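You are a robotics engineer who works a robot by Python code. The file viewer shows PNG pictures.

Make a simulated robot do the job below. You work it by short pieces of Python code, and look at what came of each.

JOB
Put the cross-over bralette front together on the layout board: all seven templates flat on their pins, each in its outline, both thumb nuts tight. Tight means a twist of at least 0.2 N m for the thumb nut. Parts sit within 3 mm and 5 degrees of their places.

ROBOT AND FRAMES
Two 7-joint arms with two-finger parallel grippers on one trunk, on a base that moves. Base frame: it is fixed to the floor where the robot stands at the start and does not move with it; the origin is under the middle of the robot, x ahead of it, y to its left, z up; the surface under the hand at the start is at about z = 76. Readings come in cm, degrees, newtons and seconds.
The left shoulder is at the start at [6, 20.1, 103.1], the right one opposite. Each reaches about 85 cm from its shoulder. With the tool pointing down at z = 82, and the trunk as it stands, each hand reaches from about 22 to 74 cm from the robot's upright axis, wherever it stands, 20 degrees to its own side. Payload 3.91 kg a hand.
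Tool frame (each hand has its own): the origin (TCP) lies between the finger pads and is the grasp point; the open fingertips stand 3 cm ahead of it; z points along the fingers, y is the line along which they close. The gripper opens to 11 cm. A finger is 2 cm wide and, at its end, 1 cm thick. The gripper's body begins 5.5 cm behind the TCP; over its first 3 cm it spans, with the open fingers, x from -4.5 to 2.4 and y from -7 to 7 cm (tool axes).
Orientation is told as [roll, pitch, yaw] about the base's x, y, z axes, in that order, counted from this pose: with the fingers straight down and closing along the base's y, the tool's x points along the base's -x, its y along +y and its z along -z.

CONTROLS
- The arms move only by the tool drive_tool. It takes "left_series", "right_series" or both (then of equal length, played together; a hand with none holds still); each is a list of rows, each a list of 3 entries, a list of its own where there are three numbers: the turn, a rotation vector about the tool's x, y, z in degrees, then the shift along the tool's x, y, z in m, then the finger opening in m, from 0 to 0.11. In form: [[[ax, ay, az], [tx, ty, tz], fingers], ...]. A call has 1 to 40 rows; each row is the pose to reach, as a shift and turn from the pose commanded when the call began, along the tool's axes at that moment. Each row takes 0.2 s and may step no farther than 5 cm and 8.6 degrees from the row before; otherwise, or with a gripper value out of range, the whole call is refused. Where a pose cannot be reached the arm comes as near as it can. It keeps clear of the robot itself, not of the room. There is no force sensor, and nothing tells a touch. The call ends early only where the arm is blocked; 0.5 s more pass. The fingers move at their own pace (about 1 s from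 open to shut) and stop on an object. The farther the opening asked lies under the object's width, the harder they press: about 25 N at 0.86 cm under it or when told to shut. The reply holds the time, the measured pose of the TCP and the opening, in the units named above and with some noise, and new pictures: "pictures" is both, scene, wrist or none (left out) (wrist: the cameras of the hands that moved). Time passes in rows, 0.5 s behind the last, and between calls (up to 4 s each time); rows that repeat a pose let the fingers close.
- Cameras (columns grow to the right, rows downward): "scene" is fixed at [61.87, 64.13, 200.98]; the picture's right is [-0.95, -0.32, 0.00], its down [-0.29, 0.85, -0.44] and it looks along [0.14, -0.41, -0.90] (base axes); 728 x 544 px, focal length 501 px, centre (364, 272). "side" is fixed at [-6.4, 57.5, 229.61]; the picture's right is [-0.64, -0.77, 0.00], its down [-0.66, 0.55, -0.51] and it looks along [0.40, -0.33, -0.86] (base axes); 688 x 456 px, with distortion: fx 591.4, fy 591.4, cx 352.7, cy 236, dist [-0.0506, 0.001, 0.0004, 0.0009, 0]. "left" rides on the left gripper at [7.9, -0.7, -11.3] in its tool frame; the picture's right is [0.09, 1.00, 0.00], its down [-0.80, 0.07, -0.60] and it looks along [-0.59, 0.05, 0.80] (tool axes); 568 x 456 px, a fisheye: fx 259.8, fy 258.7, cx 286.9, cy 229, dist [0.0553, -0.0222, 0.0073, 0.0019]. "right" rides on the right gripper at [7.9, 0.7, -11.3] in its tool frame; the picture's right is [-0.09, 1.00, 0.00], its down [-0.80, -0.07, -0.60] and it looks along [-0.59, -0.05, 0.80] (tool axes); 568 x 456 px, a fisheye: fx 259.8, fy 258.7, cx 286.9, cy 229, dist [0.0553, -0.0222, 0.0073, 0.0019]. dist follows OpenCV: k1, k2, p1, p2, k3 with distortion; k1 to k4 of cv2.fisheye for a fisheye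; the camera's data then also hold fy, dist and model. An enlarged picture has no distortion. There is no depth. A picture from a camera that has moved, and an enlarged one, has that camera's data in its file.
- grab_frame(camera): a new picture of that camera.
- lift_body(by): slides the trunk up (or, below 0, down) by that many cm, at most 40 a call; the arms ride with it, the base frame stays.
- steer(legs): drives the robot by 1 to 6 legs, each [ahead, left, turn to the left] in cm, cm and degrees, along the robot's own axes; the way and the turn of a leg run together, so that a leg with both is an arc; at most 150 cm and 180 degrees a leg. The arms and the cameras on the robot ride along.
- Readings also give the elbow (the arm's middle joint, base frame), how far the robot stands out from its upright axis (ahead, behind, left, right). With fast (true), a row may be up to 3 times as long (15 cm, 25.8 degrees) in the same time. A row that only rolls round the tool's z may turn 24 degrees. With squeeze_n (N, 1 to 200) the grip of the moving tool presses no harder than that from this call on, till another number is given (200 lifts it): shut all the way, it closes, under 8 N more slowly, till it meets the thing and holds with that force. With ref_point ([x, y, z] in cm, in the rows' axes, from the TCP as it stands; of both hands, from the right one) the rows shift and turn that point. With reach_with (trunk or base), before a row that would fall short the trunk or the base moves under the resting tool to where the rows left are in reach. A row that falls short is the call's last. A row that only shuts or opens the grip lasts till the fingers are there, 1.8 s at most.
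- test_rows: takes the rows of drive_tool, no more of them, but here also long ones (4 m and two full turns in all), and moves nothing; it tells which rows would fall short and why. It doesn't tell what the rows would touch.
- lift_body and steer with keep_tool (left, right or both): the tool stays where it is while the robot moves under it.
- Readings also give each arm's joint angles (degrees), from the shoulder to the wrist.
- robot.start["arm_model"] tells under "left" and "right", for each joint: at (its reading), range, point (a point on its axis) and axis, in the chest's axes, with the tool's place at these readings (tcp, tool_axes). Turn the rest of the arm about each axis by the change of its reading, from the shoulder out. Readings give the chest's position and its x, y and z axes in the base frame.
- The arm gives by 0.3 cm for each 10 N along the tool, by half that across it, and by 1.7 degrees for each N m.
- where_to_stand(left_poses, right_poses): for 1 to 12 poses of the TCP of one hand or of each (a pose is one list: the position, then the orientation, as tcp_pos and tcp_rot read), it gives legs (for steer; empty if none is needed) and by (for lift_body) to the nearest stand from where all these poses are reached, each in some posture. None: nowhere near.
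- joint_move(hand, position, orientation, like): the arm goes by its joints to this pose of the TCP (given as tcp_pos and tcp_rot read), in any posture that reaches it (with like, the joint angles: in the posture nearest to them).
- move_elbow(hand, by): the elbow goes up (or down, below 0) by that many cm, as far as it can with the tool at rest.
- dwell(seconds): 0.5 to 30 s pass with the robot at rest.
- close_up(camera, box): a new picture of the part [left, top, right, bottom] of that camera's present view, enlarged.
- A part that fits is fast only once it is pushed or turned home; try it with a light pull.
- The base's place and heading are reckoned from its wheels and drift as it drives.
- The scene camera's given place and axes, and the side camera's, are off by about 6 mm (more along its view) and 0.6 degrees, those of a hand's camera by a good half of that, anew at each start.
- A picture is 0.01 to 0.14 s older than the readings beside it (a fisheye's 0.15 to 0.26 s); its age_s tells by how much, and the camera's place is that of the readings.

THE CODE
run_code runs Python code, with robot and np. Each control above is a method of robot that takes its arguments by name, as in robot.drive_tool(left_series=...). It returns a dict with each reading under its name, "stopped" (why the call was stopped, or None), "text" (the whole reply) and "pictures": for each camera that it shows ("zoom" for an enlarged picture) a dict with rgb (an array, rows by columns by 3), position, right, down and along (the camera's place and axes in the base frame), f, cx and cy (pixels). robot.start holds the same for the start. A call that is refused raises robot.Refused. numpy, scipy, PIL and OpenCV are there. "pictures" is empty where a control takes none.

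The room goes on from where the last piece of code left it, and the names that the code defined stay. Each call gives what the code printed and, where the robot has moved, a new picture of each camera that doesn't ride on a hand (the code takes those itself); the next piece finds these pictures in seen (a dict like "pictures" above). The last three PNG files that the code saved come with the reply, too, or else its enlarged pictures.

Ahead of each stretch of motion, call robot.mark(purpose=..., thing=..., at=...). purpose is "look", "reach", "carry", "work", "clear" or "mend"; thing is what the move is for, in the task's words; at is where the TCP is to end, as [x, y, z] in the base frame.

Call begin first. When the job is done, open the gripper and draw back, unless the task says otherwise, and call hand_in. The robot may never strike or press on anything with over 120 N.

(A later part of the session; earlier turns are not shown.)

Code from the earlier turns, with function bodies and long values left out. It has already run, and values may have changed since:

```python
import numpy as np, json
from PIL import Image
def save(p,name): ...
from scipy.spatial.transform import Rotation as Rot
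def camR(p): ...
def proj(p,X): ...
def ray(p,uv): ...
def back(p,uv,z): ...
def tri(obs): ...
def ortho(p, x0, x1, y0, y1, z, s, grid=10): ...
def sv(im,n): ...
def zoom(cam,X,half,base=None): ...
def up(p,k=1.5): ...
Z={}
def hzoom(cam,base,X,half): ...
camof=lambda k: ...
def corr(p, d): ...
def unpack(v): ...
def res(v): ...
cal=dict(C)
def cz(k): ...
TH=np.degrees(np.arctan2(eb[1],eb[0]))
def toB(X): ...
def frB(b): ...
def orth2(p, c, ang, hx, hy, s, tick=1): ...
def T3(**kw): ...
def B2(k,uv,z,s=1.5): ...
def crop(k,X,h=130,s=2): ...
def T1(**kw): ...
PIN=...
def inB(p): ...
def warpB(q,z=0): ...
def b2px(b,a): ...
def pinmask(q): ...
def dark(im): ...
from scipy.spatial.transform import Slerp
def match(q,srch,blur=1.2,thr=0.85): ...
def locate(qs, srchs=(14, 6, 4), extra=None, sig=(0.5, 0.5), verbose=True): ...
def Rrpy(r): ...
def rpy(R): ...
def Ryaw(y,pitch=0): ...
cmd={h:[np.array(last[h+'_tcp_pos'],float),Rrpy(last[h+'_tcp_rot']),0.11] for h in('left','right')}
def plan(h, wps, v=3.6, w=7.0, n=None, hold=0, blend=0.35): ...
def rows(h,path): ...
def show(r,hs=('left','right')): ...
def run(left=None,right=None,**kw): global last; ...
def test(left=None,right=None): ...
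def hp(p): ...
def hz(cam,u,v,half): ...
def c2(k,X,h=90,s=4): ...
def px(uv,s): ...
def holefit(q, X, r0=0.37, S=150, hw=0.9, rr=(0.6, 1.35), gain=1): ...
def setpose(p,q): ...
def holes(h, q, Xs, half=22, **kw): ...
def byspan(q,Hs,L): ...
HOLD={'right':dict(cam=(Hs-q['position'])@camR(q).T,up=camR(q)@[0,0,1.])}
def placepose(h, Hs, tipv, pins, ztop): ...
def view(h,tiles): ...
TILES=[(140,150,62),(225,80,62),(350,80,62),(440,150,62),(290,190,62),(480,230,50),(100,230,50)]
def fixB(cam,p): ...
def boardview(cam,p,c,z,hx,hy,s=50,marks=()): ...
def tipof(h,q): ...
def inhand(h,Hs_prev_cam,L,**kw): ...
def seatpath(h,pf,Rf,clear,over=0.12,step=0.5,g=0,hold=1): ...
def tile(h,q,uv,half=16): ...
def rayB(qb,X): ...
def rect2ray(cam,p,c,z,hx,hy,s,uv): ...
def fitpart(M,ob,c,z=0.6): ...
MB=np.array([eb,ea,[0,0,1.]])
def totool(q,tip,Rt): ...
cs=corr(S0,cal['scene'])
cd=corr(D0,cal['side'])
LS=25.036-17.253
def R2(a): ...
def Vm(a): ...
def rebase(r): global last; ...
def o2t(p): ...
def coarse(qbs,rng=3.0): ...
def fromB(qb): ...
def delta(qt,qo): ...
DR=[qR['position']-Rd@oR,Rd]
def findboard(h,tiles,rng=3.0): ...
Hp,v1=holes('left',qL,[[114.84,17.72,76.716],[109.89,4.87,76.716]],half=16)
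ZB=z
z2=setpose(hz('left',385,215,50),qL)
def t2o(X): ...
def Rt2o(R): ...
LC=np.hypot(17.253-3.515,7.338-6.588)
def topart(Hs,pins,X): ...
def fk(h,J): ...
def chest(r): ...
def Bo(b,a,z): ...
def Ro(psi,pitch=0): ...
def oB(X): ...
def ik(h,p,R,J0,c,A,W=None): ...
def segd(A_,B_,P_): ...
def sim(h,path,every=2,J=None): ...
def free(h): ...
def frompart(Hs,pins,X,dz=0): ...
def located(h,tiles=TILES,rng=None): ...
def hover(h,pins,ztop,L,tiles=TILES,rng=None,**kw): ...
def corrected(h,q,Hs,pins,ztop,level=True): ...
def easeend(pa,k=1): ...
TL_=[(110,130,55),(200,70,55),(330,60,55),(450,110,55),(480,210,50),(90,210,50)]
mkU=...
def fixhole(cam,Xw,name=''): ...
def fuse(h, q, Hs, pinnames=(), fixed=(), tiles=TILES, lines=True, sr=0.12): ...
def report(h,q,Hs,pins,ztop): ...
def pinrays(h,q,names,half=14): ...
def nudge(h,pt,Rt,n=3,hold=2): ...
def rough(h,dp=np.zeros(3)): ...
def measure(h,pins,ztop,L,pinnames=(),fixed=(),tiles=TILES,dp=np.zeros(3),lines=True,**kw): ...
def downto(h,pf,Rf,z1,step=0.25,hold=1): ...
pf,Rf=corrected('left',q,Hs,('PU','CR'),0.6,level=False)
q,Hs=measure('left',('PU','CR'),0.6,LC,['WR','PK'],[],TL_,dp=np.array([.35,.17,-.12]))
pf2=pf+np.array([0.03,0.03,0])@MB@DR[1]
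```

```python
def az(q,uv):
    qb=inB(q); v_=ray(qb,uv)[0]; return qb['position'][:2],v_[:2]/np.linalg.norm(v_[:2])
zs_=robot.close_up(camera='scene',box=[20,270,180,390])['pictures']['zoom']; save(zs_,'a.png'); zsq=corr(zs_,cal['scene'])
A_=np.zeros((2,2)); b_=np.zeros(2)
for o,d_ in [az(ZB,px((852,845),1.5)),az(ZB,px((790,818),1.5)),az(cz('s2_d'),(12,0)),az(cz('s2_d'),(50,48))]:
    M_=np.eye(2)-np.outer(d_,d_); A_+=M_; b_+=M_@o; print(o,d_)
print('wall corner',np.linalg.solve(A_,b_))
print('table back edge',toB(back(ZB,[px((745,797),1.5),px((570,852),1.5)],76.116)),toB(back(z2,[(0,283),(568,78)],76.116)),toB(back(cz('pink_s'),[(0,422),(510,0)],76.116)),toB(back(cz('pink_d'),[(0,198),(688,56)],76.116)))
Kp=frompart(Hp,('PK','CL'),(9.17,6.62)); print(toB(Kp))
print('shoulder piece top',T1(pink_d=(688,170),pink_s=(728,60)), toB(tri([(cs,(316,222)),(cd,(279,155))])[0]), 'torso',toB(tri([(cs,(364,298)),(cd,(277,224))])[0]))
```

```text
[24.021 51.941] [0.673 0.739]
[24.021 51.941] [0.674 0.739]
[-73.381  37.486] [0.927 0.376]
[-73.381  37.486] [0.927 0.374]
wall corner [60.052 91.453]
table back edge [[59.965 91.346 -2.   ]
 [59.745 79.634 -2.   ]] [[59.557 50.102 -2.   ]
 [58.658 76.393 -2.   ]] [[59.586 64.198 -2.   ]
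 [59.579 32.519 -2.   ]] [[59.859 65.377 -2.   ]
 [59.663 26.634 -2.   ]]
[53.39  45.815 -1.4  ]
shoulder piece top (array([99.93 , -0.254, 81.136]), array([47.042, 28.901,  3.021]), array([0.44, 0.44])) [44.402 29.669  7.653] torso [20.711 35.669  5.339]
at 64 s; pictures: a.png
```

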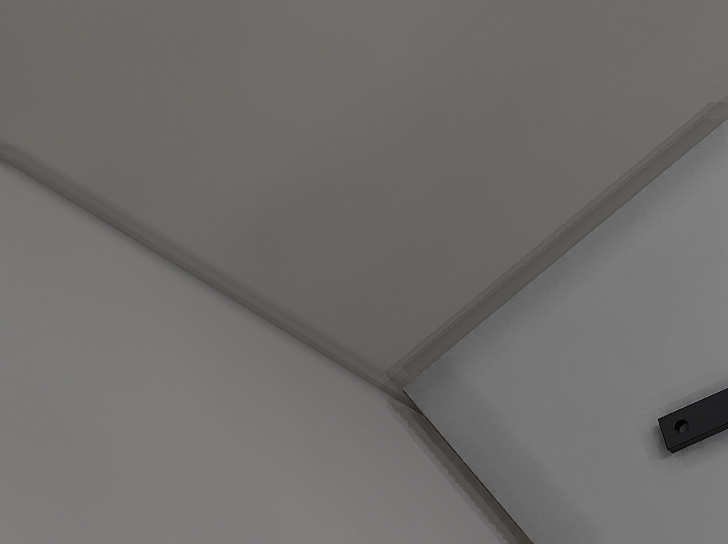

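```python
p0,R0c,_=cmd['left']; offL=np.array([0.1,0.35,0.25])
Rpk=Ro(-15,-15); tipT=t2o(Kp+[0,0,0.62])+0.16*Ro(-15)@[-1,0,0]; ppk=tipT-3*Rpk[:,2]-offL
cmd_save=cmd['left'][2]; cmd['left'][2]=0.034
paL=plan('left',[(p0+[0,0,6],R0c,.034),(Bo(24,22,92),Ro(15,-5),.036),(Bo(42,43,91.5),Ro(-12,-13),.04),(ppk-1.0*Ro(-15)@[-1,0,0]*0+[0,0,7]-1.5*Ro(-15)@[-1,0,0],Rpk,.04),(ppk+[0,0,3.0],Rpk,.04)],v=3.7,hold=1)
cmd['left'][2]=cmd_save
sim('left',paL,3)
qr=free('right'); Hr=qr['position']+HOLD['right']['cam']@camR(qr)
pfR,RfR=corrected('right',qr,Hr,('CR','TR'),1.4,level=False); print(oB(pfR),rpy(RfR))
paR=easeend(plan('right',[(pfR+[0,0,5]+Bo(0,-3,0)-Bo(0,0,0),RfR,0),(pfR+[0,0,1.9],RfR,0)],v=3.0))
paR=[tuple(cmd['right'])]*(len(paL)-len(paR))+paR; print(len(paL),len(paR)); sim('right',paR[-13:],3)
test(left=paL,right=paR)
```

```text
0 [ 8.9 -7.1 82.6] J [-58.  91. -34.  60.  30.  50. 105.] e0.00 elb [ -4.  13. 123.] up 27.3 fore 32.7 wrist 23.0 hand 19.5
3 [11.1 -3.  88.3] J [-59.  80. -35.  73.  28.  49.  96.] e0.00 elb [ -3.  16. 129.] up 27.3 fore 33.9 wrist 23.4 hand 20.9
6 [15.9  6.4 89.7] J [-54.  69. -35.  91.  23.  39.  77.] e0.00 elb [  0.  19. 134.] up 27.3 fore 30.9 wrist 19.9 hand 18.2
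9 [20.8 15.8 91.1] J [-45.  59. -36. 103.  15.  31.  58.] e0.00 elb [  5.  24. 138.] up 27.3 fore 27.9 wrist 16.4 hand 14.7
12 [26.4 24.8 91.9] J [-33.  50. -36. 109.   7.  25.  40.] e0.00 elb [ 10.  30. 139.] up 27.1 fore 24.0 wrist 12.9 hand 11.3
15 [33.3 32.9 91.7] J [-15.  45. -32. 106.  -0.  22.  21.] e0.00 elb [ 14.  37. 139.] up 26.4 fore 20.0 wrist 14.2 hand 9.8
18 [40.3 41.  91.5] J [  6.  42. -23.  96.  -5.  24.  -1.] e0.00 elb [ 18.  45. 137.] up 25.3 fore 20.6 wrist 20.3 hand 10.3
21 [48.9 45.2 88.2] J [ 21.  52. -14.  75.  -4.  30. -13.] e0.00 elb [ 22.  48. 130.] up 22.2 fore 22.9 wrist 25.9 hand 18.6
24 [52.9 45.6 83. ] J [ 25.  63. -12.  61.  -3.  32. -16.] e0.00 elb [ 25.  48. 124.] up 18.6 fore 21.0 wrist 27.0 hand 21.4
25 [52.9 45.6 83. ] J [ 25.  63. -12.  61.  -3.  32. -16.] e0.00 elb [ 25.  48. 124.] up 18.6 fore 21.0 wrist 27.0 hand 21.4
[20.852 -7.691 81.489] [  0.      0.    -25.785]
26 26
0 [  9.9 -27.7  89.5] J [ 15.  53.  -7.  73. -18.  48.   4.] e0.00 elb [ -9. -14. 131.] up 56.1 fore 35.8 wrist 25.6 hand 22.7
3 [ 14.3 -20.9  88.3] J [  9.  56.  -4.  77. -23.  46.   1.] e0.00 elb [ -6. -12. 131.] up 56.1 fore 31.0 wrist 20.6 hand 19.0
6 [ 18.7 -14.   87.1] J [  2.  60.  -2.  77. -27.  45.  -3.] e0.00 elb [ -3. -10. 129.] up 56.1 fore 26.5 wrist 16.1 hand 14.6
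9 [20.9 -8.2 83.9] J [ -3.  66.  -1.  77. -29.  42.  -2.] e0.00 elb [ -0.  -7. 128.] up 52.8 fore 23.1 wrist 12.7 hand 11.2
12 [20.9 -7.7 83.4] J [ -3.  67.  -2.  77. -29.  41.  -1.] e0.00 elb [  0.  -7. 127.] up 52.5 fore 22.8 wrist 12.4 hand 11.0
26 every row is in reach
at 64 s; pictures: scene, side
```

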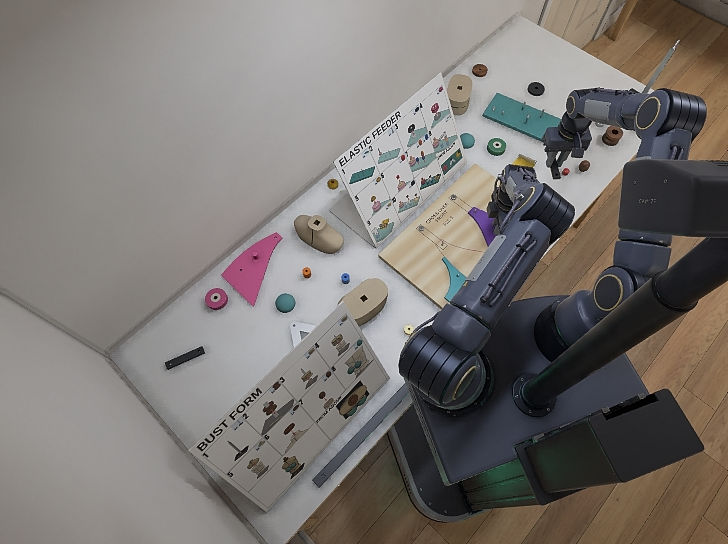

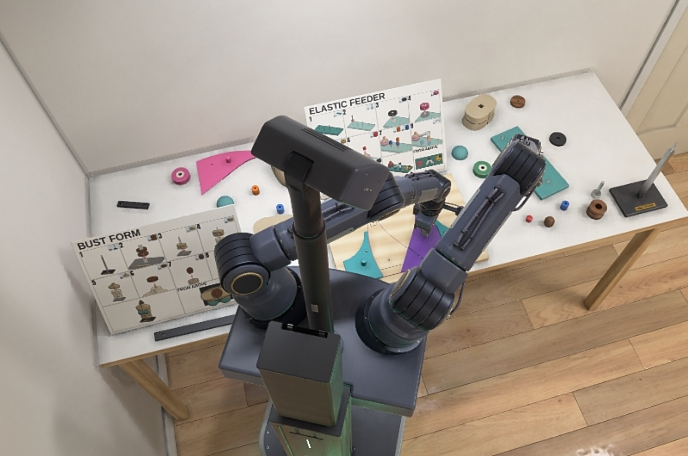

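```python
robot.mark(purpose='clear',thing='purple cup template',at=(p0+[0,0,6]).tolist())
r=run(left=[(p0,R0c,0.034)])
robot.mark(purpose='reach',thing='pink cup template',at=ppk.tolist())
r=run(left=paL,right=paR)
q=free('left'); sv(up(q),'l.png')
Hs,vis=holes('left',q,Hp); print(np.linalg.norm(Hs[0]-Hs[1])); Hs=byspan(q,Hs,LC); print(Hs,Hp,tipof('left',q))
qr,Hr,sh,a=hover('right',('CR','TR'),1.4,LS,tiles=[(400,150,55),(450,210,45),(150,150,60),(480,120,55),(330,90,55)],rng=1.5,gain=2)
sv(np.hstack([up(q,1.2),up(qr,1.2)]),'a.png'); sv(vis,'c.png')
```

```text
t 64.4 stopped None chest [37.35, 29.22, 114.08] base [36.98, 29.41, -53.0]
left tcp [49.14, -17.53, 81.95] [0.0, 0.3, 23.0] open 3.42 | cmd [ 49.048 -17.882  81.733] [ 0.014  0.324 22.931] | J [-57.9, 91.6, -33.9, 61.7, 30.4, 48.7, 105.0] elbow [45.81, 6.26, 122.94]
t 70.8 stopped None chest [37.5, 29.35, 113.99] base [36.98, 29.41, -53.0]
left tcp [111.16, 11.67, 83.21] [-0.3, -14.8, -39.7] open 3.87 | cmd [111.185  11.191  82.984] [  0.    -15.    -40.111] | J [25.3, 61.7, -12.0, 62.4, -3.4, 32.0, -15.8] elbow [86.97, 26.12, 124.55]
right tcp [59.48, -23.26, 83.73] [-0.1, 0.1, -25.6] open 1.89 | cmd [ 59.586 -23.496  83.389] [  0.      0.    -25.785] | J [-3.9, 65.5, -2.2, 78.2, -28.3, 40.7, -1.8] elbow [41.07, -13.48, 128.14]
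  hole [114.819  17.391  76.716] r 0.359
  hole [109.896   4.684  76.716] r 0.359
13.62758123602314
[[114.927  17.374  76.566]
 [109.956   4.545  76.566]] [[115.014  17.694  76.716]
 [110.022   4.852  76.716]] [112.663  12.481  80.226]
coarse (np.float32(15.957884), np.float64(0.0), np.float64(-0.1), np.float64(-0.1))
locate n 85 inl 85 mad 0.0027 d [ 0.031  0.041  0.027  0.065 -0.028 -0.032] sd [0.017 0.034 0.021 0.085 0.057 0.049]
 vs readings [0.19  0.052 0.003] [-0.003  0.076  0.009]
  hole [ 57.636 -20.729  81.477] r 0.358
  hole [ 64.716 -23.962  81.486] r 0.363
moved in hand [[0.004, 0.007, 0.0], [-0.003, -0.007, 0.0]] span 7.7824771713757945 7.783000000000001
holes off pins [[-0.249, 0.104, 1.962], [-0.25, 0.089, 1.97]] tilt [-0.032  0.078] turn 0.11 tcp-cmd [0.268 0.367 0.539]
at 71 s; pictures: scene, side, b.png, a.png, c.png
```

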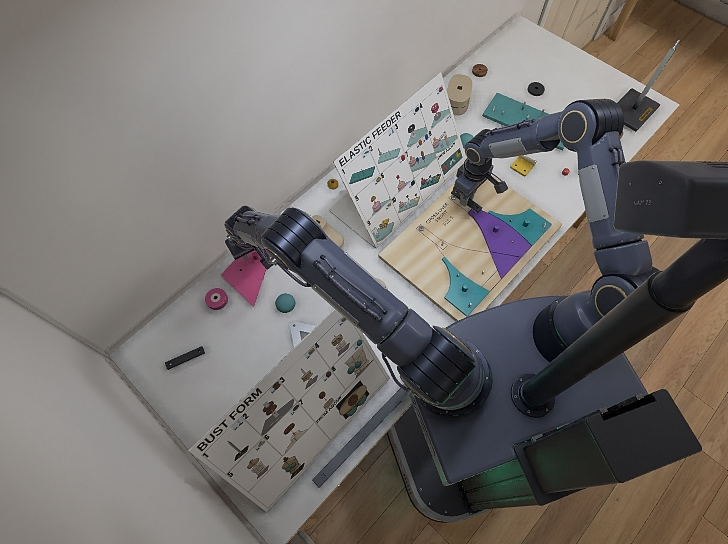

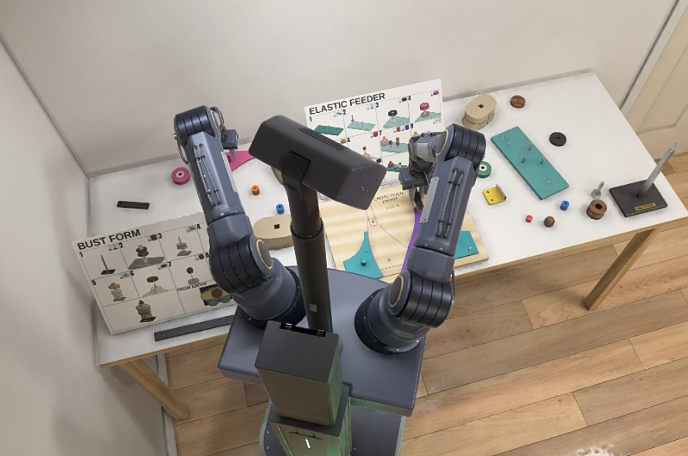

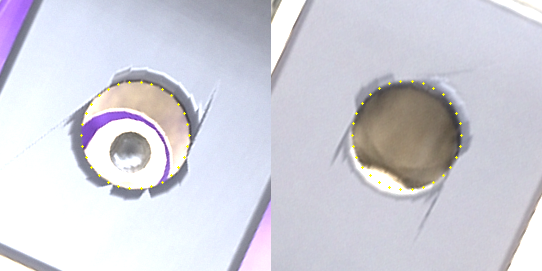

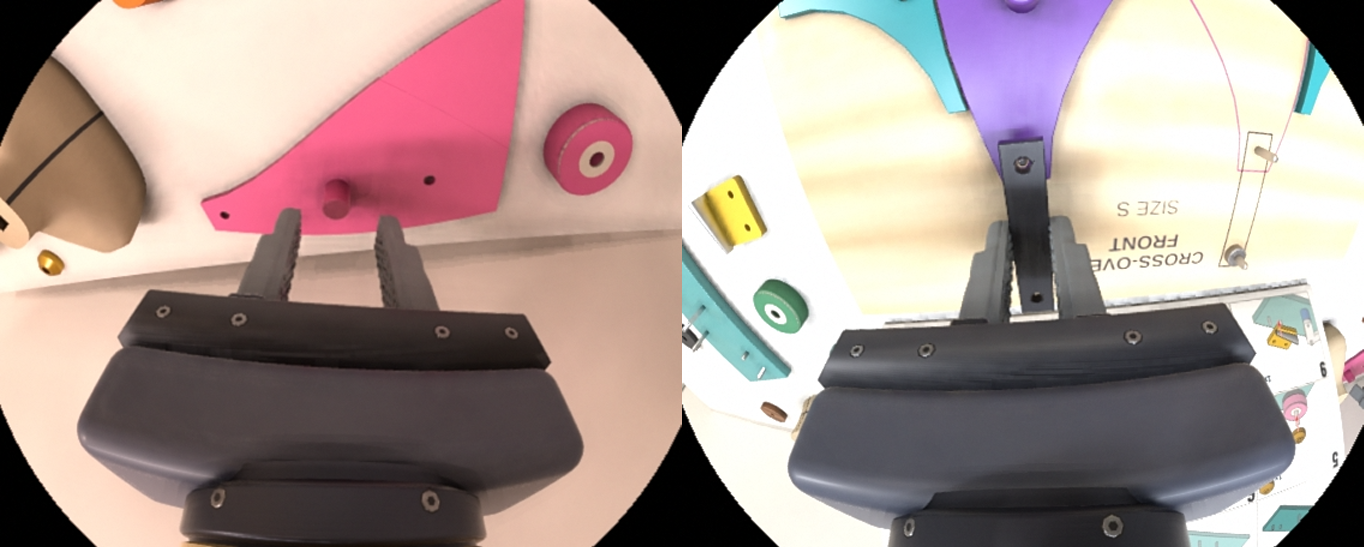

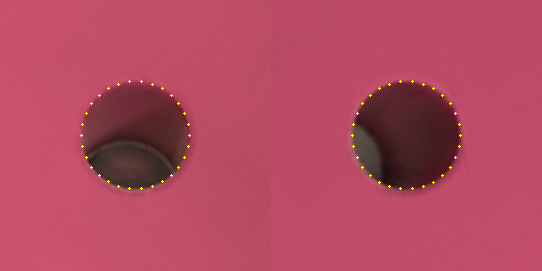

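```python
K=frompart(Hs,('PK','CL'),(9.17,6.62))
Kt,rr,im=holefit(tile('left',q,proj(q,K+[0,0,2])[0],24),K+[0,0,1.95],r0=0.78,hw=1.5,S=100); print(K,Kt,rr)
dl=K+[0,0,0.62]+0.16*Ryaw(TH-15)@[-1,0,0]-tipof('left',q); print(dl)
p=cmd['left'][0]+dl@DR[1]; Rg=cmd['left'][1]
paL=plan('left',[(p+[0,0,1.7],Rg,.036),(p,Rg,.03)],v=1.3)+[(p,Rg,0.0)]
pfR,RfR=corrected('right',qr,Hr,('CR','TR'),1.4)
r=run(left=paL,right=nudge('right',pfR+[0,0,1.45],RfR,hold=1))
q,Hs=inhand('left',(Hs-dl-q['position'])@camR(q).T,LC); im1=up(q,1.2); v1=np.array(Image.open('b.png'))
TR_=[(400,150,55),(450,210,45),(150,150,60),(480,120,55),(330,90,55)]
qr,Hr,sh,a=hover('right',('CR','TR'),1.4,LS,tiles=TR_,gain=1.3)
sv(np.hstack([im1,up(qr,1.2)]),'a.png'); sv(v1,'c.png')
```

```text
[112.628  12.207  76.566] [112.613  12.216  78.516] 0.7593224163929168
[ 0.089 -0.375 -3.04 ]
t 72.9 stopped None chest [37.51, 29.36, 113.99] base [36.98, 29.41, -53.0]
left tcp [111.26, 11.2, 80.32] [0.0, -14.7, -39.8] open 1.51 | cmd [111.269  10.815  79.944] [  0.    -15.    -40.111] | J [26.0, 66.0, -12.0, 59.6, -3.4, 30.4, -15.6] elbow [87.49, 25.12, 122.19]
right tcp [59.79, -23.45, 83.17] [-0.1, 0.1, -25.6] open 1.89 | cmd [ 59.773 -23.693  82.873] [  0.058   0.062 -25.674] | J [-3.7, 66.6, -2.1, 76.9, -28.3, 40.9, -2.0] elbow [41.64, -13.74, 127.24]
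  hole [114.801  17.383  76.663] r 0.359
  hole [109.917   4.566  76.619] r 0.361
span 13.71624334055258
holes [[114.835  17.379  76.623]
 [109.936   4.522  76.58 ]] tip [112.658  12.155  77.264]
locate n 88 inl 88 mad 0.0029 d [ 0.083  0.115  0.17   0.032  0.031 -0.058] sd [0.017 0.03  0.022 0.079 0.059 0.048]
 vs readings [ 0.21  -0.026 -0.067] [0.008 0.033 0.065]
  hole [ 57.884 -21.005  80.908] r 0.359
  hole [ 64.951 -24.237  80.92 ] r 0.371
moved in hand [[0.004, 0.006, 0.0], [-0.014, -0.004, 0.0]] span 7.771560497341078 7.783000000000001
holes off pins [[0.09, -0.045, 1.393], [0.079, -0.064, 1.405]] tilt [-0.062  0.072] turn 0.14 tcp-cmd [0.328 0.28  0.488]
at 73 s; pictures: scene, side, b.png, a.png, c.png
```

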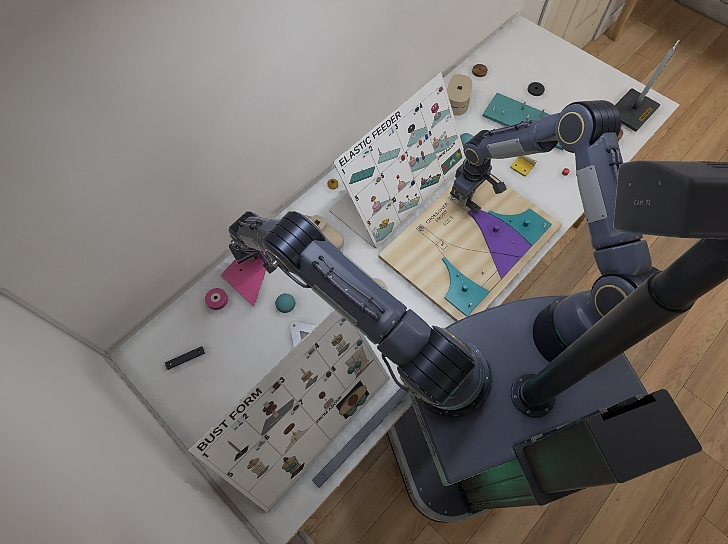

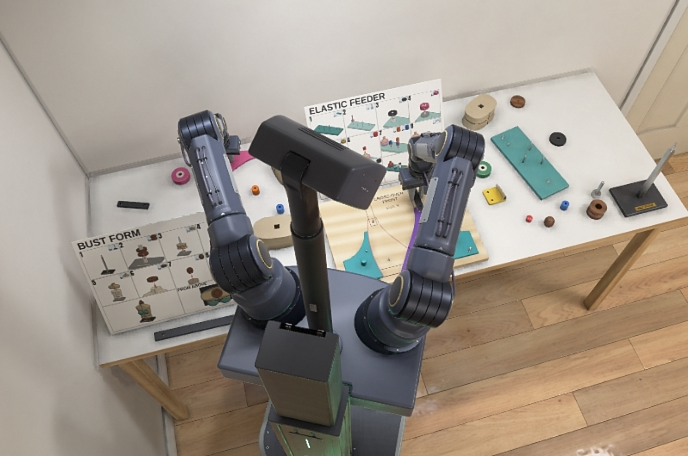

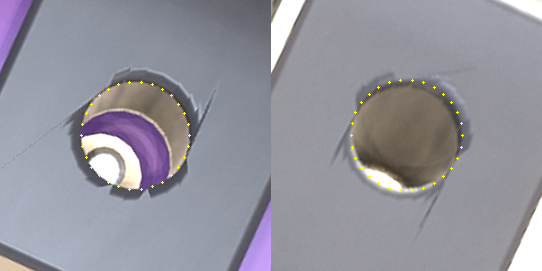

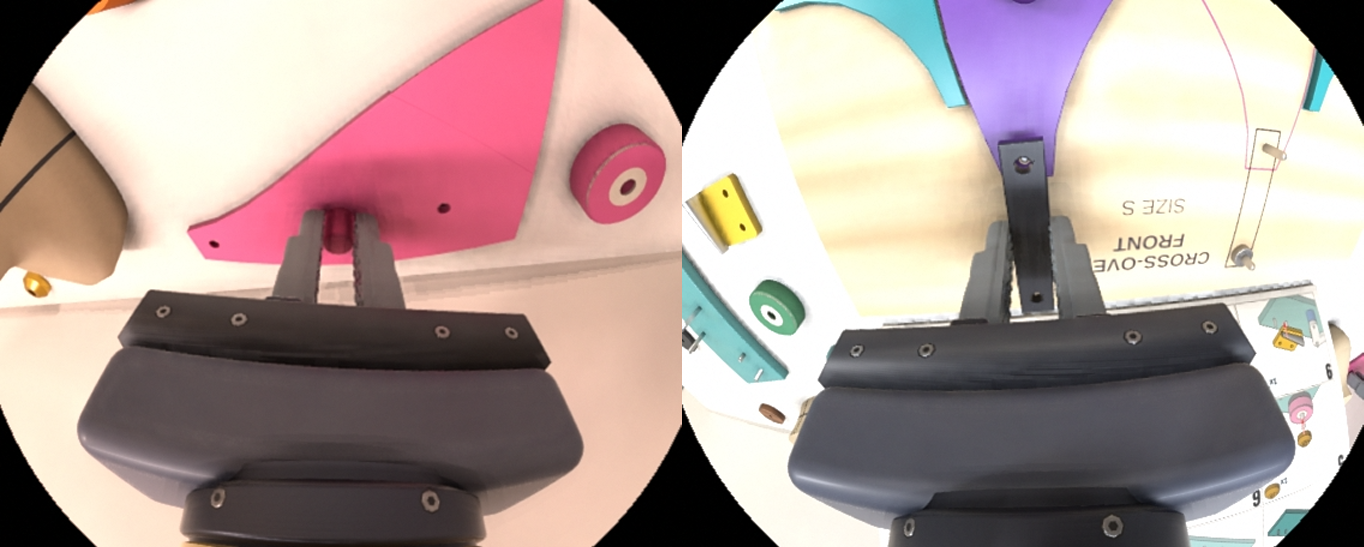

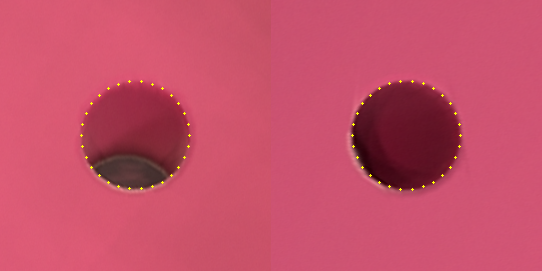

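```python
qP,HsP=q,Hs
pfR,RfR=corrected('right',qr,Hr,('CR','TR'),1.4)
robot.mark(purpose='carry',thing='right strap template',at=pfR.tolist())
pa=downto('right',pfR,RfR,-0.1,step=0.25); pa=[(pfR+[0,0,1.38],RfR,0)]+pa
r=run(right=pa)
qr,Hr,sh,a=hover('right',('CR','TR'),1.4,LS,tiles=TR_,gain=1.3)
```

```text
t 75.0 stopped None chest [37.49, 29.39, 114.0] base [36.98, 29.41, -53.0]
right tcp [59.74, -23.42, 81.77] [-0.1, 0.1, -25.7] open 1.89 | cmd [ 59.722 -23.61   81.375] [  0.097   0.149 -25.53 ] | J [-3.4, 68.6, -2.5, 75.9, -28.5, 39.8, -1.9] elbow [41.98, -13.96, 126.37]
locate n 63 inl 63 mad 0.0024 d [ 0.008  0.116  0.248  0.036  0.003 -0.127] sd [0.018 0.032 0.025 0.08  0.072 0.056]
 vs readings [ 0.212 -0.114 -0.13 ] [-0.046  0.068  0.104]
  hole [ 57.897 -20.971  79.502] r 0.36
  hole [ 65.152 -24.291  79.505] r 0.368
moved in hand [[0.008, 0.008, 0.0], [0.177, -0.091, 0.0]] span 7.978264803383367 7.783000000000001
holes off pins [[0.088, -0.009, -0.014], [0.283, -0.03, -0.011]] tilt [-0.007  0.033] turn 0.15 tcp-cmd [0.39  0.227 0.575]
at 75 s; pictures: scene, side, a.png, b.png
```

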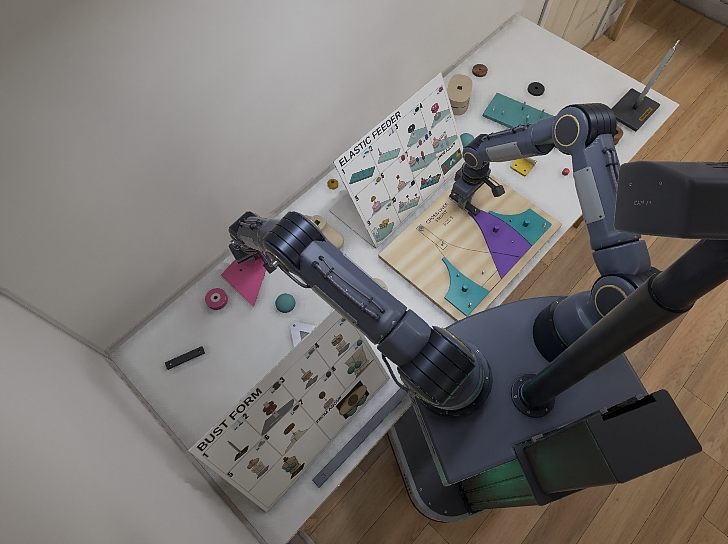

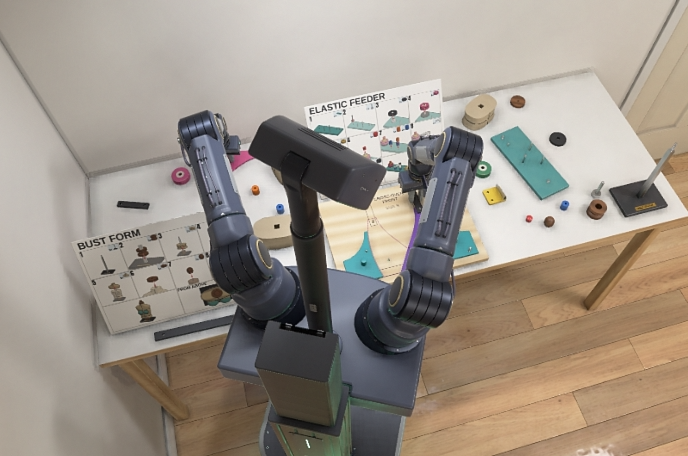

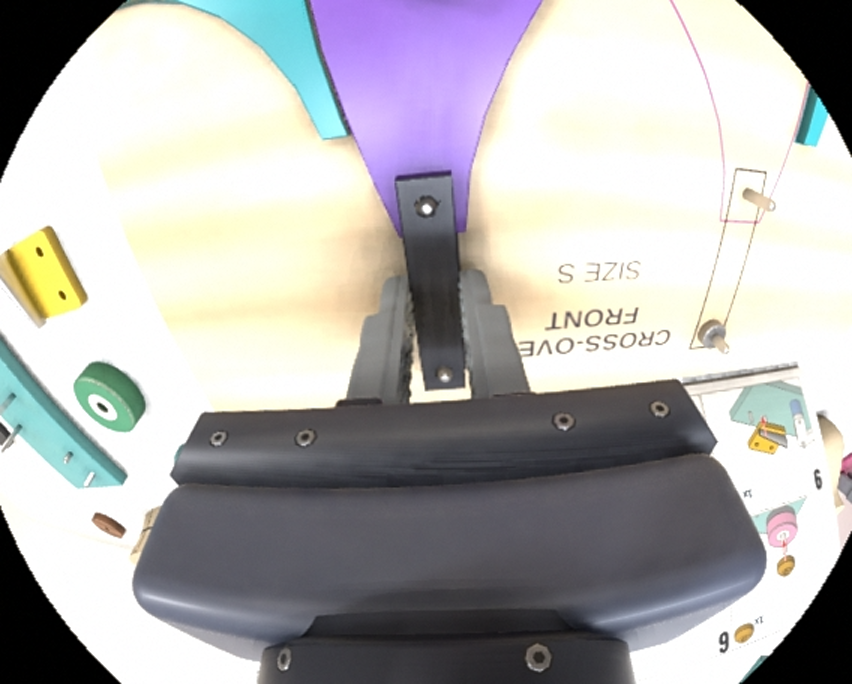

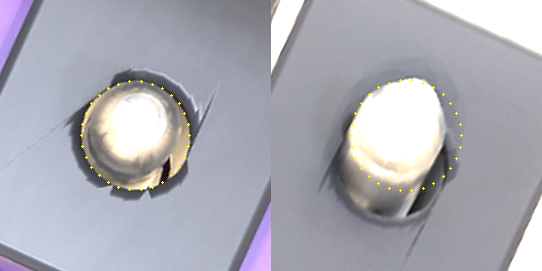

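```python
qP=free('left'); HsP=qP['position']+HOLD['left']['cam']@camR(qP)
pf,Rf=corrected('left',qP,HsP,('PK','CL'),0.6,level=False); pf=pf-np.array([.35,.17,0])@DR[1]; print(oB(pf),rpy(Rf))
p0,R0c,_=cmd['left']
paL=easeend(plan('left',[(p0+[0,0,5]+Bo(-1,0.5,0)-Bo(0,0,0),R0c,0),(Bo(47,46,91.5),R0c,0),(Bo(35,37,91.5),Ro(0,-15),0),(Bo(19,18,89.5),Ro(55,-15),0),(pf+[0,0,6],Rf,0),(pf+[0,0,2.5],Rf,0)],v=3.5))
sim('left',paL,2)
pr,Rr,_=cmd['right']; cmd['right'][2]=0.033
paR=plan('right',[(pr+[0,0,5.5],Rr,.033),(Bo(12,-25,89),Ro(-3),.04)],v=3.2); cmd['right'][2]=0
print(len(paL),len(paR)); test(left=paL,right=paR)
```

```text
[ 9.07   5.325 82.059] [  0.    -15.     49.439]
0 [52.9 45.4 80.8] J [ 26.  66. -12.  59.  -3.  31. -16.] e0.00 elb [ 26.  48. 122.] up 17.4 fore 19.9 wrist 26.8 hand 21.6
2 [51.  45.9 86.3] J [ 23.  56. -13.  69.  -4.  31. -15.] e0.00 elb [ 24.  49. 128.] up 20.7 fore 22.5 wrist 26.9 hand 20.5
4 [46.7 45.7 91.3] J [ 19.  45. -15.  83.  -5.  29. -13.] e0.00 elb [ 20.  49. 134.] up 23.9 fore 23.4 wrist 25.4 hand 15.7
6 [41.2 41.7 91.5] J [  6.  42. -24.  97.  -5.  21.   1.] e0.00 elb [ 18.  45. 137.] up 25.1 fore 20.3 wrist 20.3 hand 10.8
8 [35.8 37.6 91.5] J [ -9.  43. -33. 107.  -3.  14.  15.] e0.00 elb [ 15.  40. 139.] up 26.0 fore 17.4 wrist 16.6 hand 7.4
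10 [31.5 32.9 91.1] J [-26.  49. -42. 112.   5.  13.  32.] e0.00 elb [ 12.  33. 139.] up 26.6 fore 18.2 wrist 14.7 hand 10.5
12 [27.5 28.2 90.6] J [-40.  57. -47. 113.  15.  18.  48.] e0.00 elb [  7.  26. 137.] up 27.1 fore 21.6 wrist 13.2 hand 10.6
14 [23.6 23.4 90.1] J [-51.  65. -50. 110.  24.  26.  65.] e0.00 elb [  2.  21. 136.] up 27.2 fore 26.4 wrist 13.9 hand 12.2
16 [19.6 18.7 89.6] J [-61.  73. -52. 105.  32.  36.  82.] e0.00 elb [ -4.  18. 133.] up 27.2 fore 29.5 wrist 16.7 hand 14.7
18 [15.4 13.4 89. ] J [-67.  79. -52.  98.  36.  46.  97.] e0.00 elb [ -8.  16. 131.] up 27.2 fore 32.2 wrist 20.0 hand 17.6
20 [11.1  8.  88.4] J [-72.  85. -52.  89.  39.  55. 113.] e0.00 elb [-11.  15. 128.] up 27.2 fore 34.9 wrist 23.3 hand 20.7
22 [ 9.1  5.3 85.4] J [-72.  90. -50.  83.  41.  57. 120.] e0.00 elb [-12.  14. 125.] up 27.2 fore 34.9 wrist 23.8 hand 20.9
24 [ 9.1  5.3 84.6] J [-72.  91. -50.  82.  42.  56. 120.] e0.00 elb [-12.  14. 124.] up 27.2 fore 34.5 wrist 23.5 hand 20.5
25 [ 9.1  5.3 84.6] J [-72.  91. -50.  82.  42.  56. 120.] e0.00 elb [-12.  14. 124.] up 27.2 fore 34.5 wrist 23.5 hand 20.5
26 10
26 every row is in reach
at 75 s; pictures: scene, side
```

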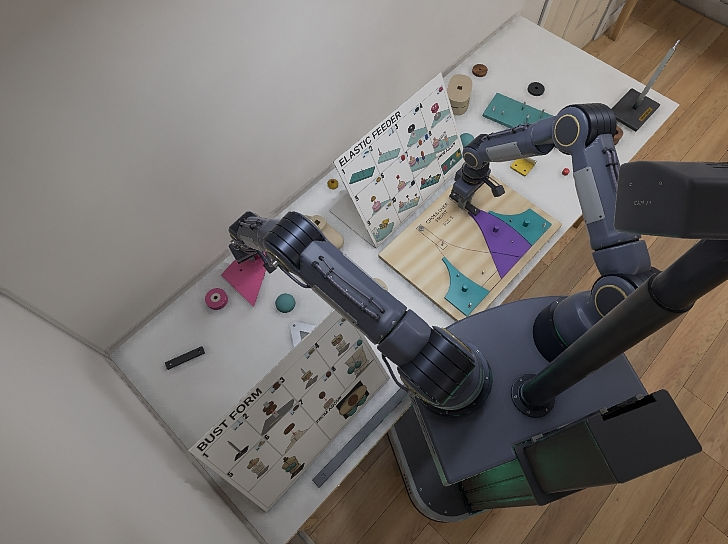

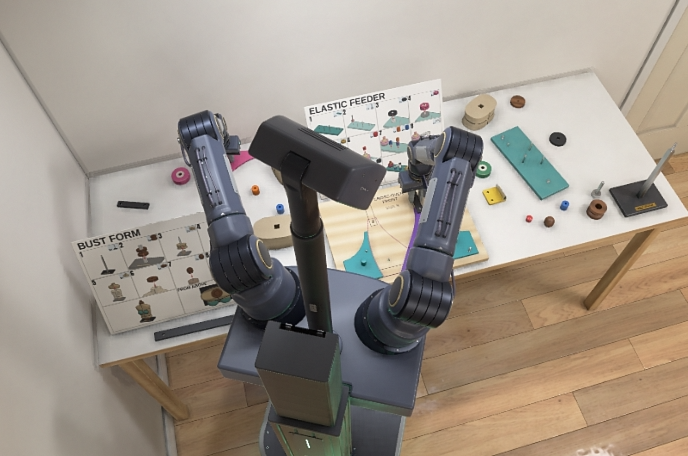

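```python
robot.mark(purpose='clear',thing='right strap template',at=Bo(12,-25,89).tolist())
r=run(right=[(pr,Rr,0.033)])
robot.mark(purpose='carry',thing='pink cup template',at=pf.tolist())
r=run(left=paL,right=paR)
q=rough('left',np.array([.35,.17,0])); sv(up(q),'a.png')
```

```text
t 75.8 stopped None chest [37.52, 29.35, 113.98] base [36.99, 29.41, -53.0]
right tcp [59.82, -23.41, 81.56] [-0.1, 0.0, -25.2] open 3.27 | cmd [ 59.722 -23.61   81.375] [  0.097   0.149 -25.53 ] | J [-3.3, 68.8, -2.4, 75.9, -28.7, 39.7, -2.3] elbow [41.68, -14.05, 126.21]
t 81.9 stopped None chest [37.24, 29.2, 113.96] base [36.98, 29.41, -53.0]
left tcp [54.63, -6.38, 84.79] [0.1, -15.0, 49.3] open 1.51 | cmd [54.442 -6.71  84.559] [  0.    -15.     49.439] | J [-71.5, 89.7, -49.1, 83.9, 40.5, 55.3, 120.2] elbow [39.53, 10.2, 125.12]
right tcp [44.16, -35.19, 89.27] [0.2, 0.0, -27.9] open 3.99 | cmd [ 44.226 -35.413  89.   ] [  0.      0.    -28.111] | J [15.7, 53.2, -0.2, 75.4, -25.7, 48.7, -23.9] elbow [29.53, -16.7, 130.54]
at 82 s; pictures: scene, side, a.png
```

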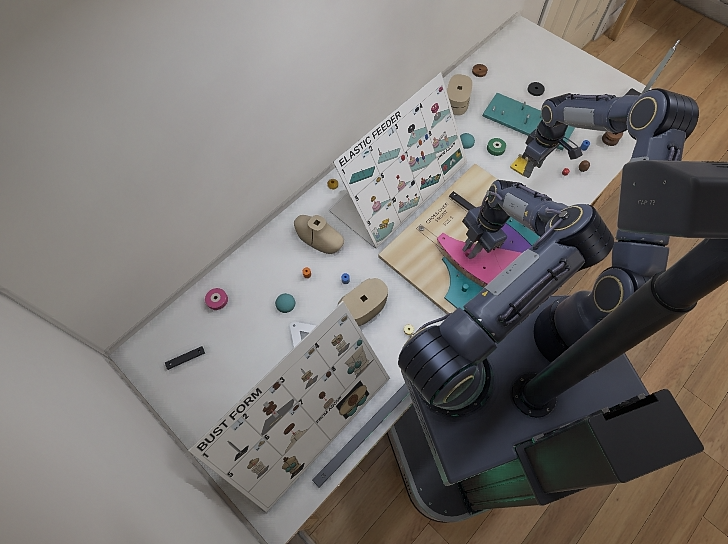

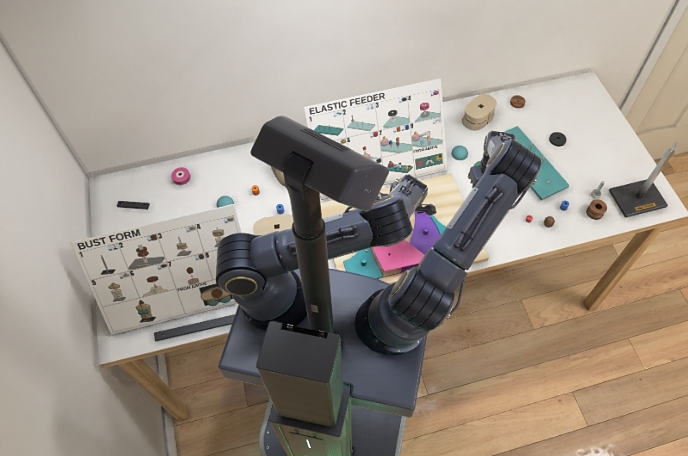

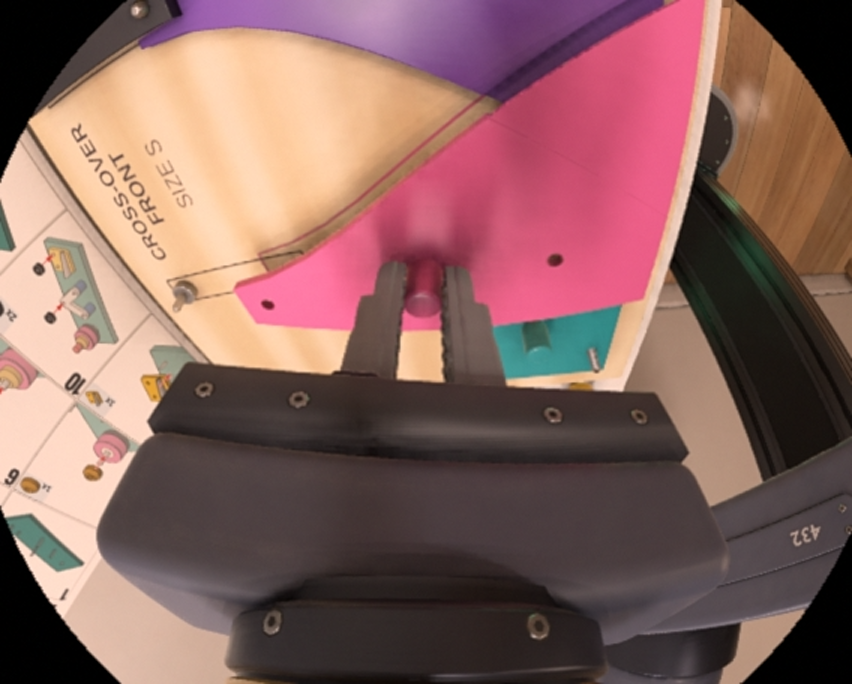

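```python
TP_=[(95,130,50),(150,185,40),(240,125,50)]
q0=located('left',TP_,rng=1.2); dpL=delta(q0,free('left'))[0]
q,Hs=measure('left',('PK','CL'),0.6,LC,['TL','SL'],[('scene',0),('scene',1)],TP_,dp=dpL)
mkP=[(b,-a_) for b,a_ in mkU]
Z['t']=zoom('scene',frB([9,4,3]),61);Z['t2']=zoom('side',frB([4,3,3]),57)
zz=toB(Hs)[:,2].mean(); sv(np.hstack([boardview('scene',Z['t'],(9,3),zz,12,9,40,mkP),boardview('side',Z['t2'],(9,3),zz,12,9,40,mkP)]),'a.png')
```

```text
coarse (np.float32(14.286363), np.float64(0.0), np.float64(-0.1), np.float64(-0.3))
locate n 118 inl 118 mad 0.0062 d [ 0.111  0.115 -0.176  0.035  0.125  0.148] sd [0.028 0.02  0.021 0.048 0.075 0.049]
 vs readings [0.083 0.243 0.197] [0.081 0.179 0.005]
  hole [51.229 -2.867 81.383] r 0.358
  hole [63.989 -7.981 81.326] r 0.362
moved in hand [[-0.01, -0.011, 0.0], [-0.028, -0.021, 0.0]] span 13.746 13.758
  pin TL [ 0.069  0.06  -0.   ] 0.118
  pin SL [0.037 0.045 0.   ] 0.193
   scene 0 [-0.007  0.221  0.   ] 0.359
   scene 1 [0.003 0.133 0.   ] 0.365
 fuse lines 116 res [ 0.1  1.5  1.4  0.  -1.3 -2.1  4.4 -3.2  1.4  1.8 -2.7  1.6] vs readings (array([0.067, 0.29 , 0.141]), array([ 0.008,  0.053, -0.086]))
=> holes off pins [[0.239, -0.171, 2.612], [0.234, -0.32, 2.542]] tilt [ 0.027 -0.227] tcp-cmd [0.313 0.333 0.296]
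at 82 s; pictures: b.png, c.png, a.png
```

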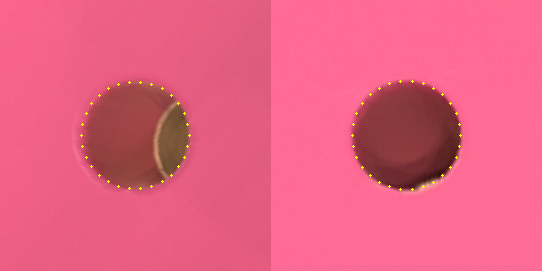

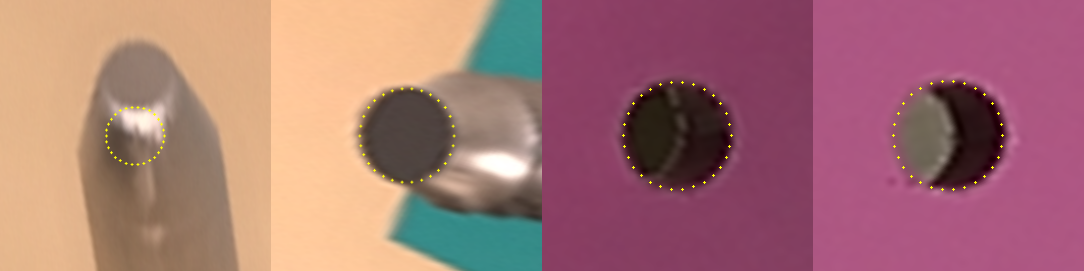

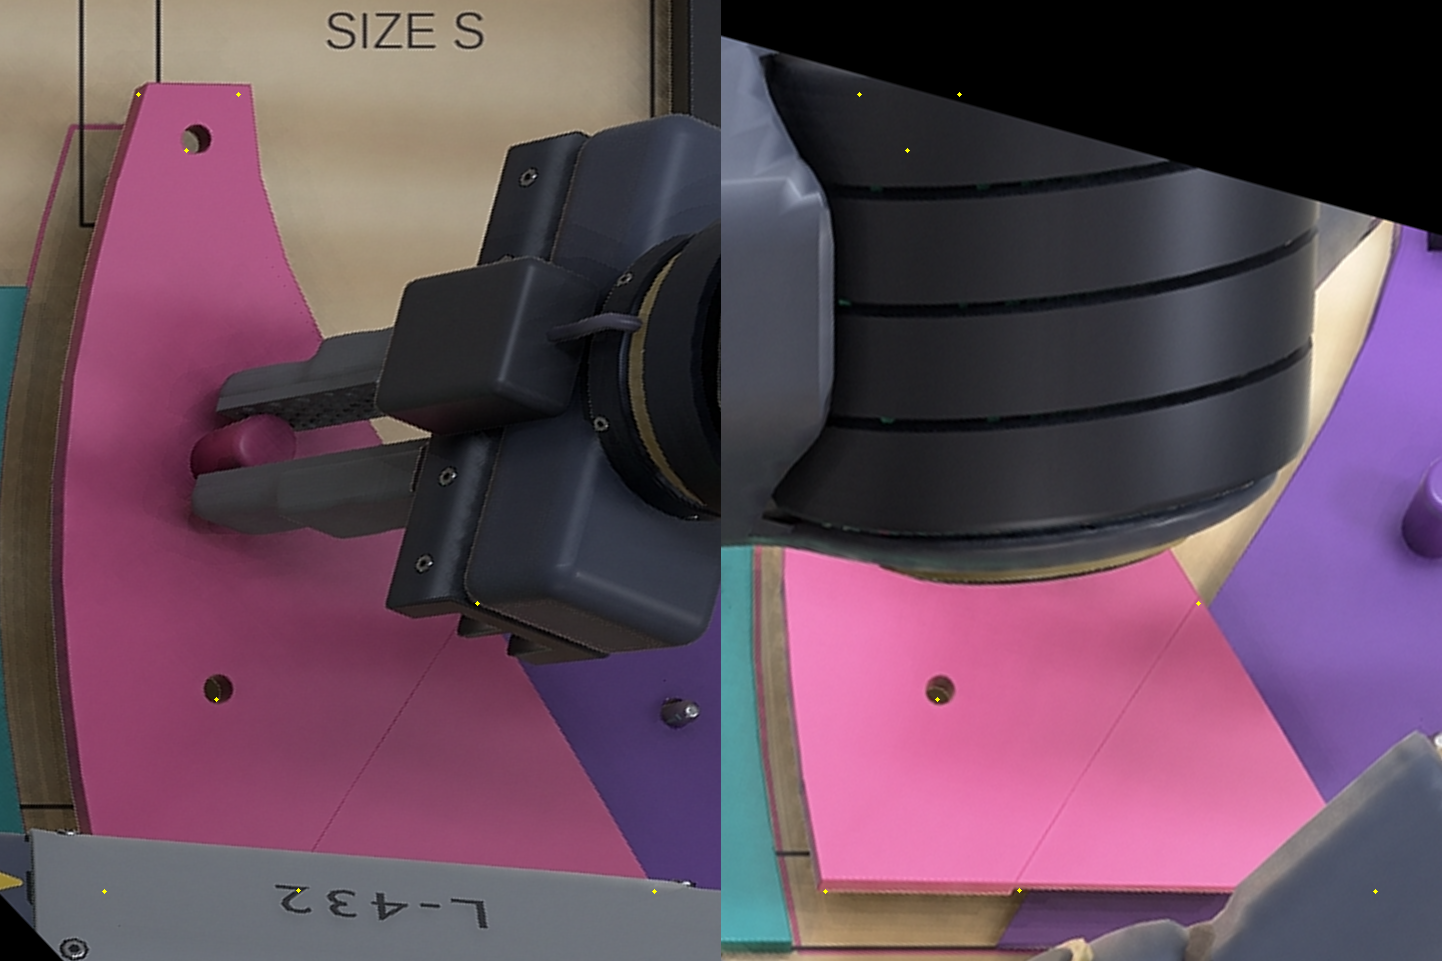

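```python
Hm=frB(np.array([[3.515+.25,6.588-.08,zz],[17.253+.27,7.338-.25,zz]]))
pf,Rf=corrected('left',q,Hm,('PK','CL'),0.6,level=False)
r=run(left=nudge('left',pf+[0,0,2.1],Rf))
def trimeasure(h,pins,ztop,fixed,tiles,rng=1.0,**kw):
    q=located(h,tiles,rng); Xs=q['position']+HOLD[h]['cam']@camR(q); Hs,vis=holes(h,q,Xs,**kw); V=[vis]; out=[]
    for i in range(2):
        R_=[(np.array(q['position']),(Hs[i]-q['position'])/np.linalg.norm(Hs[i]-q['position']))]
        for cam,j in fixed:
            if j==i: rr,im=fixhole(cam,Hs[i],i); R_.append(rr); V.append(im)
        A=np.eye(3)*0.02; b=0.02*Hs[i]
        for o,d_ in R_: M_=np.eye(3)-np.outer(d_,d_); A+=M_; b=b+M_@o
        X=np.linalg.solve(A,b); out.append(X); print('  tri',i,[round(float(np.linalg.norm(np.cross(X-o,d_))),3) for o,d_ in R_])
    report(h,q,Hs,pins,ztop); out=np.array(out); report(h,q,out,pins,ztop); print('span',np.linalg.norm(out[0]-out[1])); sv(np.hstack(V),'b.png'); sv(up(q),'a.png'); return q,out
q,Hs=trimeasure('left',('PK','CL'),0.6,[('scene',0),('scene',1),('side',0)],TP_)
```

```text
t 82.9 stopped None chest [37.24, 29.2, 113.96] base [36.98, 29.41, -53.0]
left tcp [54.48, -6.11, 84.33] [0.2, -15.3, 50.4] open 1.51 | cmd [54.281 -6.472 84.081] [  0.   -15.    50.15] | J [-71.5, 90.2, -48.9, 83.9, 40.9, 55.2, 121.2] elbow [39.41, 10.13, 124.89]
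coarse (np.float32(13.635026), np.float64(0.25), np.float64(-0.1), np.float64(-0.3))
locate n 114 inl 114 mad 0.0065 d [ 0.077  0.068 -0.226  0.037  0.222 -0.025] sd [0.028 0.021 0.022 0.049 0.079 0.049]
 vs readings [0.061 0.184 0.191] [ 0.031  0.121 -0.061]
  hole [51.055 -2.646 80.925] r 0.358
  hole [63.907 -7.521 80.835] r 0.362
   scene 0 [0.01  0.193 0.   ] 0.358
   side 0 [-0.047  0.158  0.   ] 0.357
  tri 0 [0.039, 0.026, 0.016]
   scene 1 [0.042 0.064 0.   ] 0.353
  tri 1 [0.007, 0.008]
=> holes off pins [[0.018, -0.08, 2.209], [-0.003, 0.048, 2.12]] tilt [ 0.028 -0.463] tcp-cmd [0.366 0.367 0.362]
=> holes off pins [[0.021, 0.042, 2.092], [0.043, 0.09, 2.075]] tilt [ 0.028 -0.463] tcp-cmd [0.366 0.367 0.362]
span 13.783329258206823
at 83 s; pictures: scene, side, b.png, a.png
```

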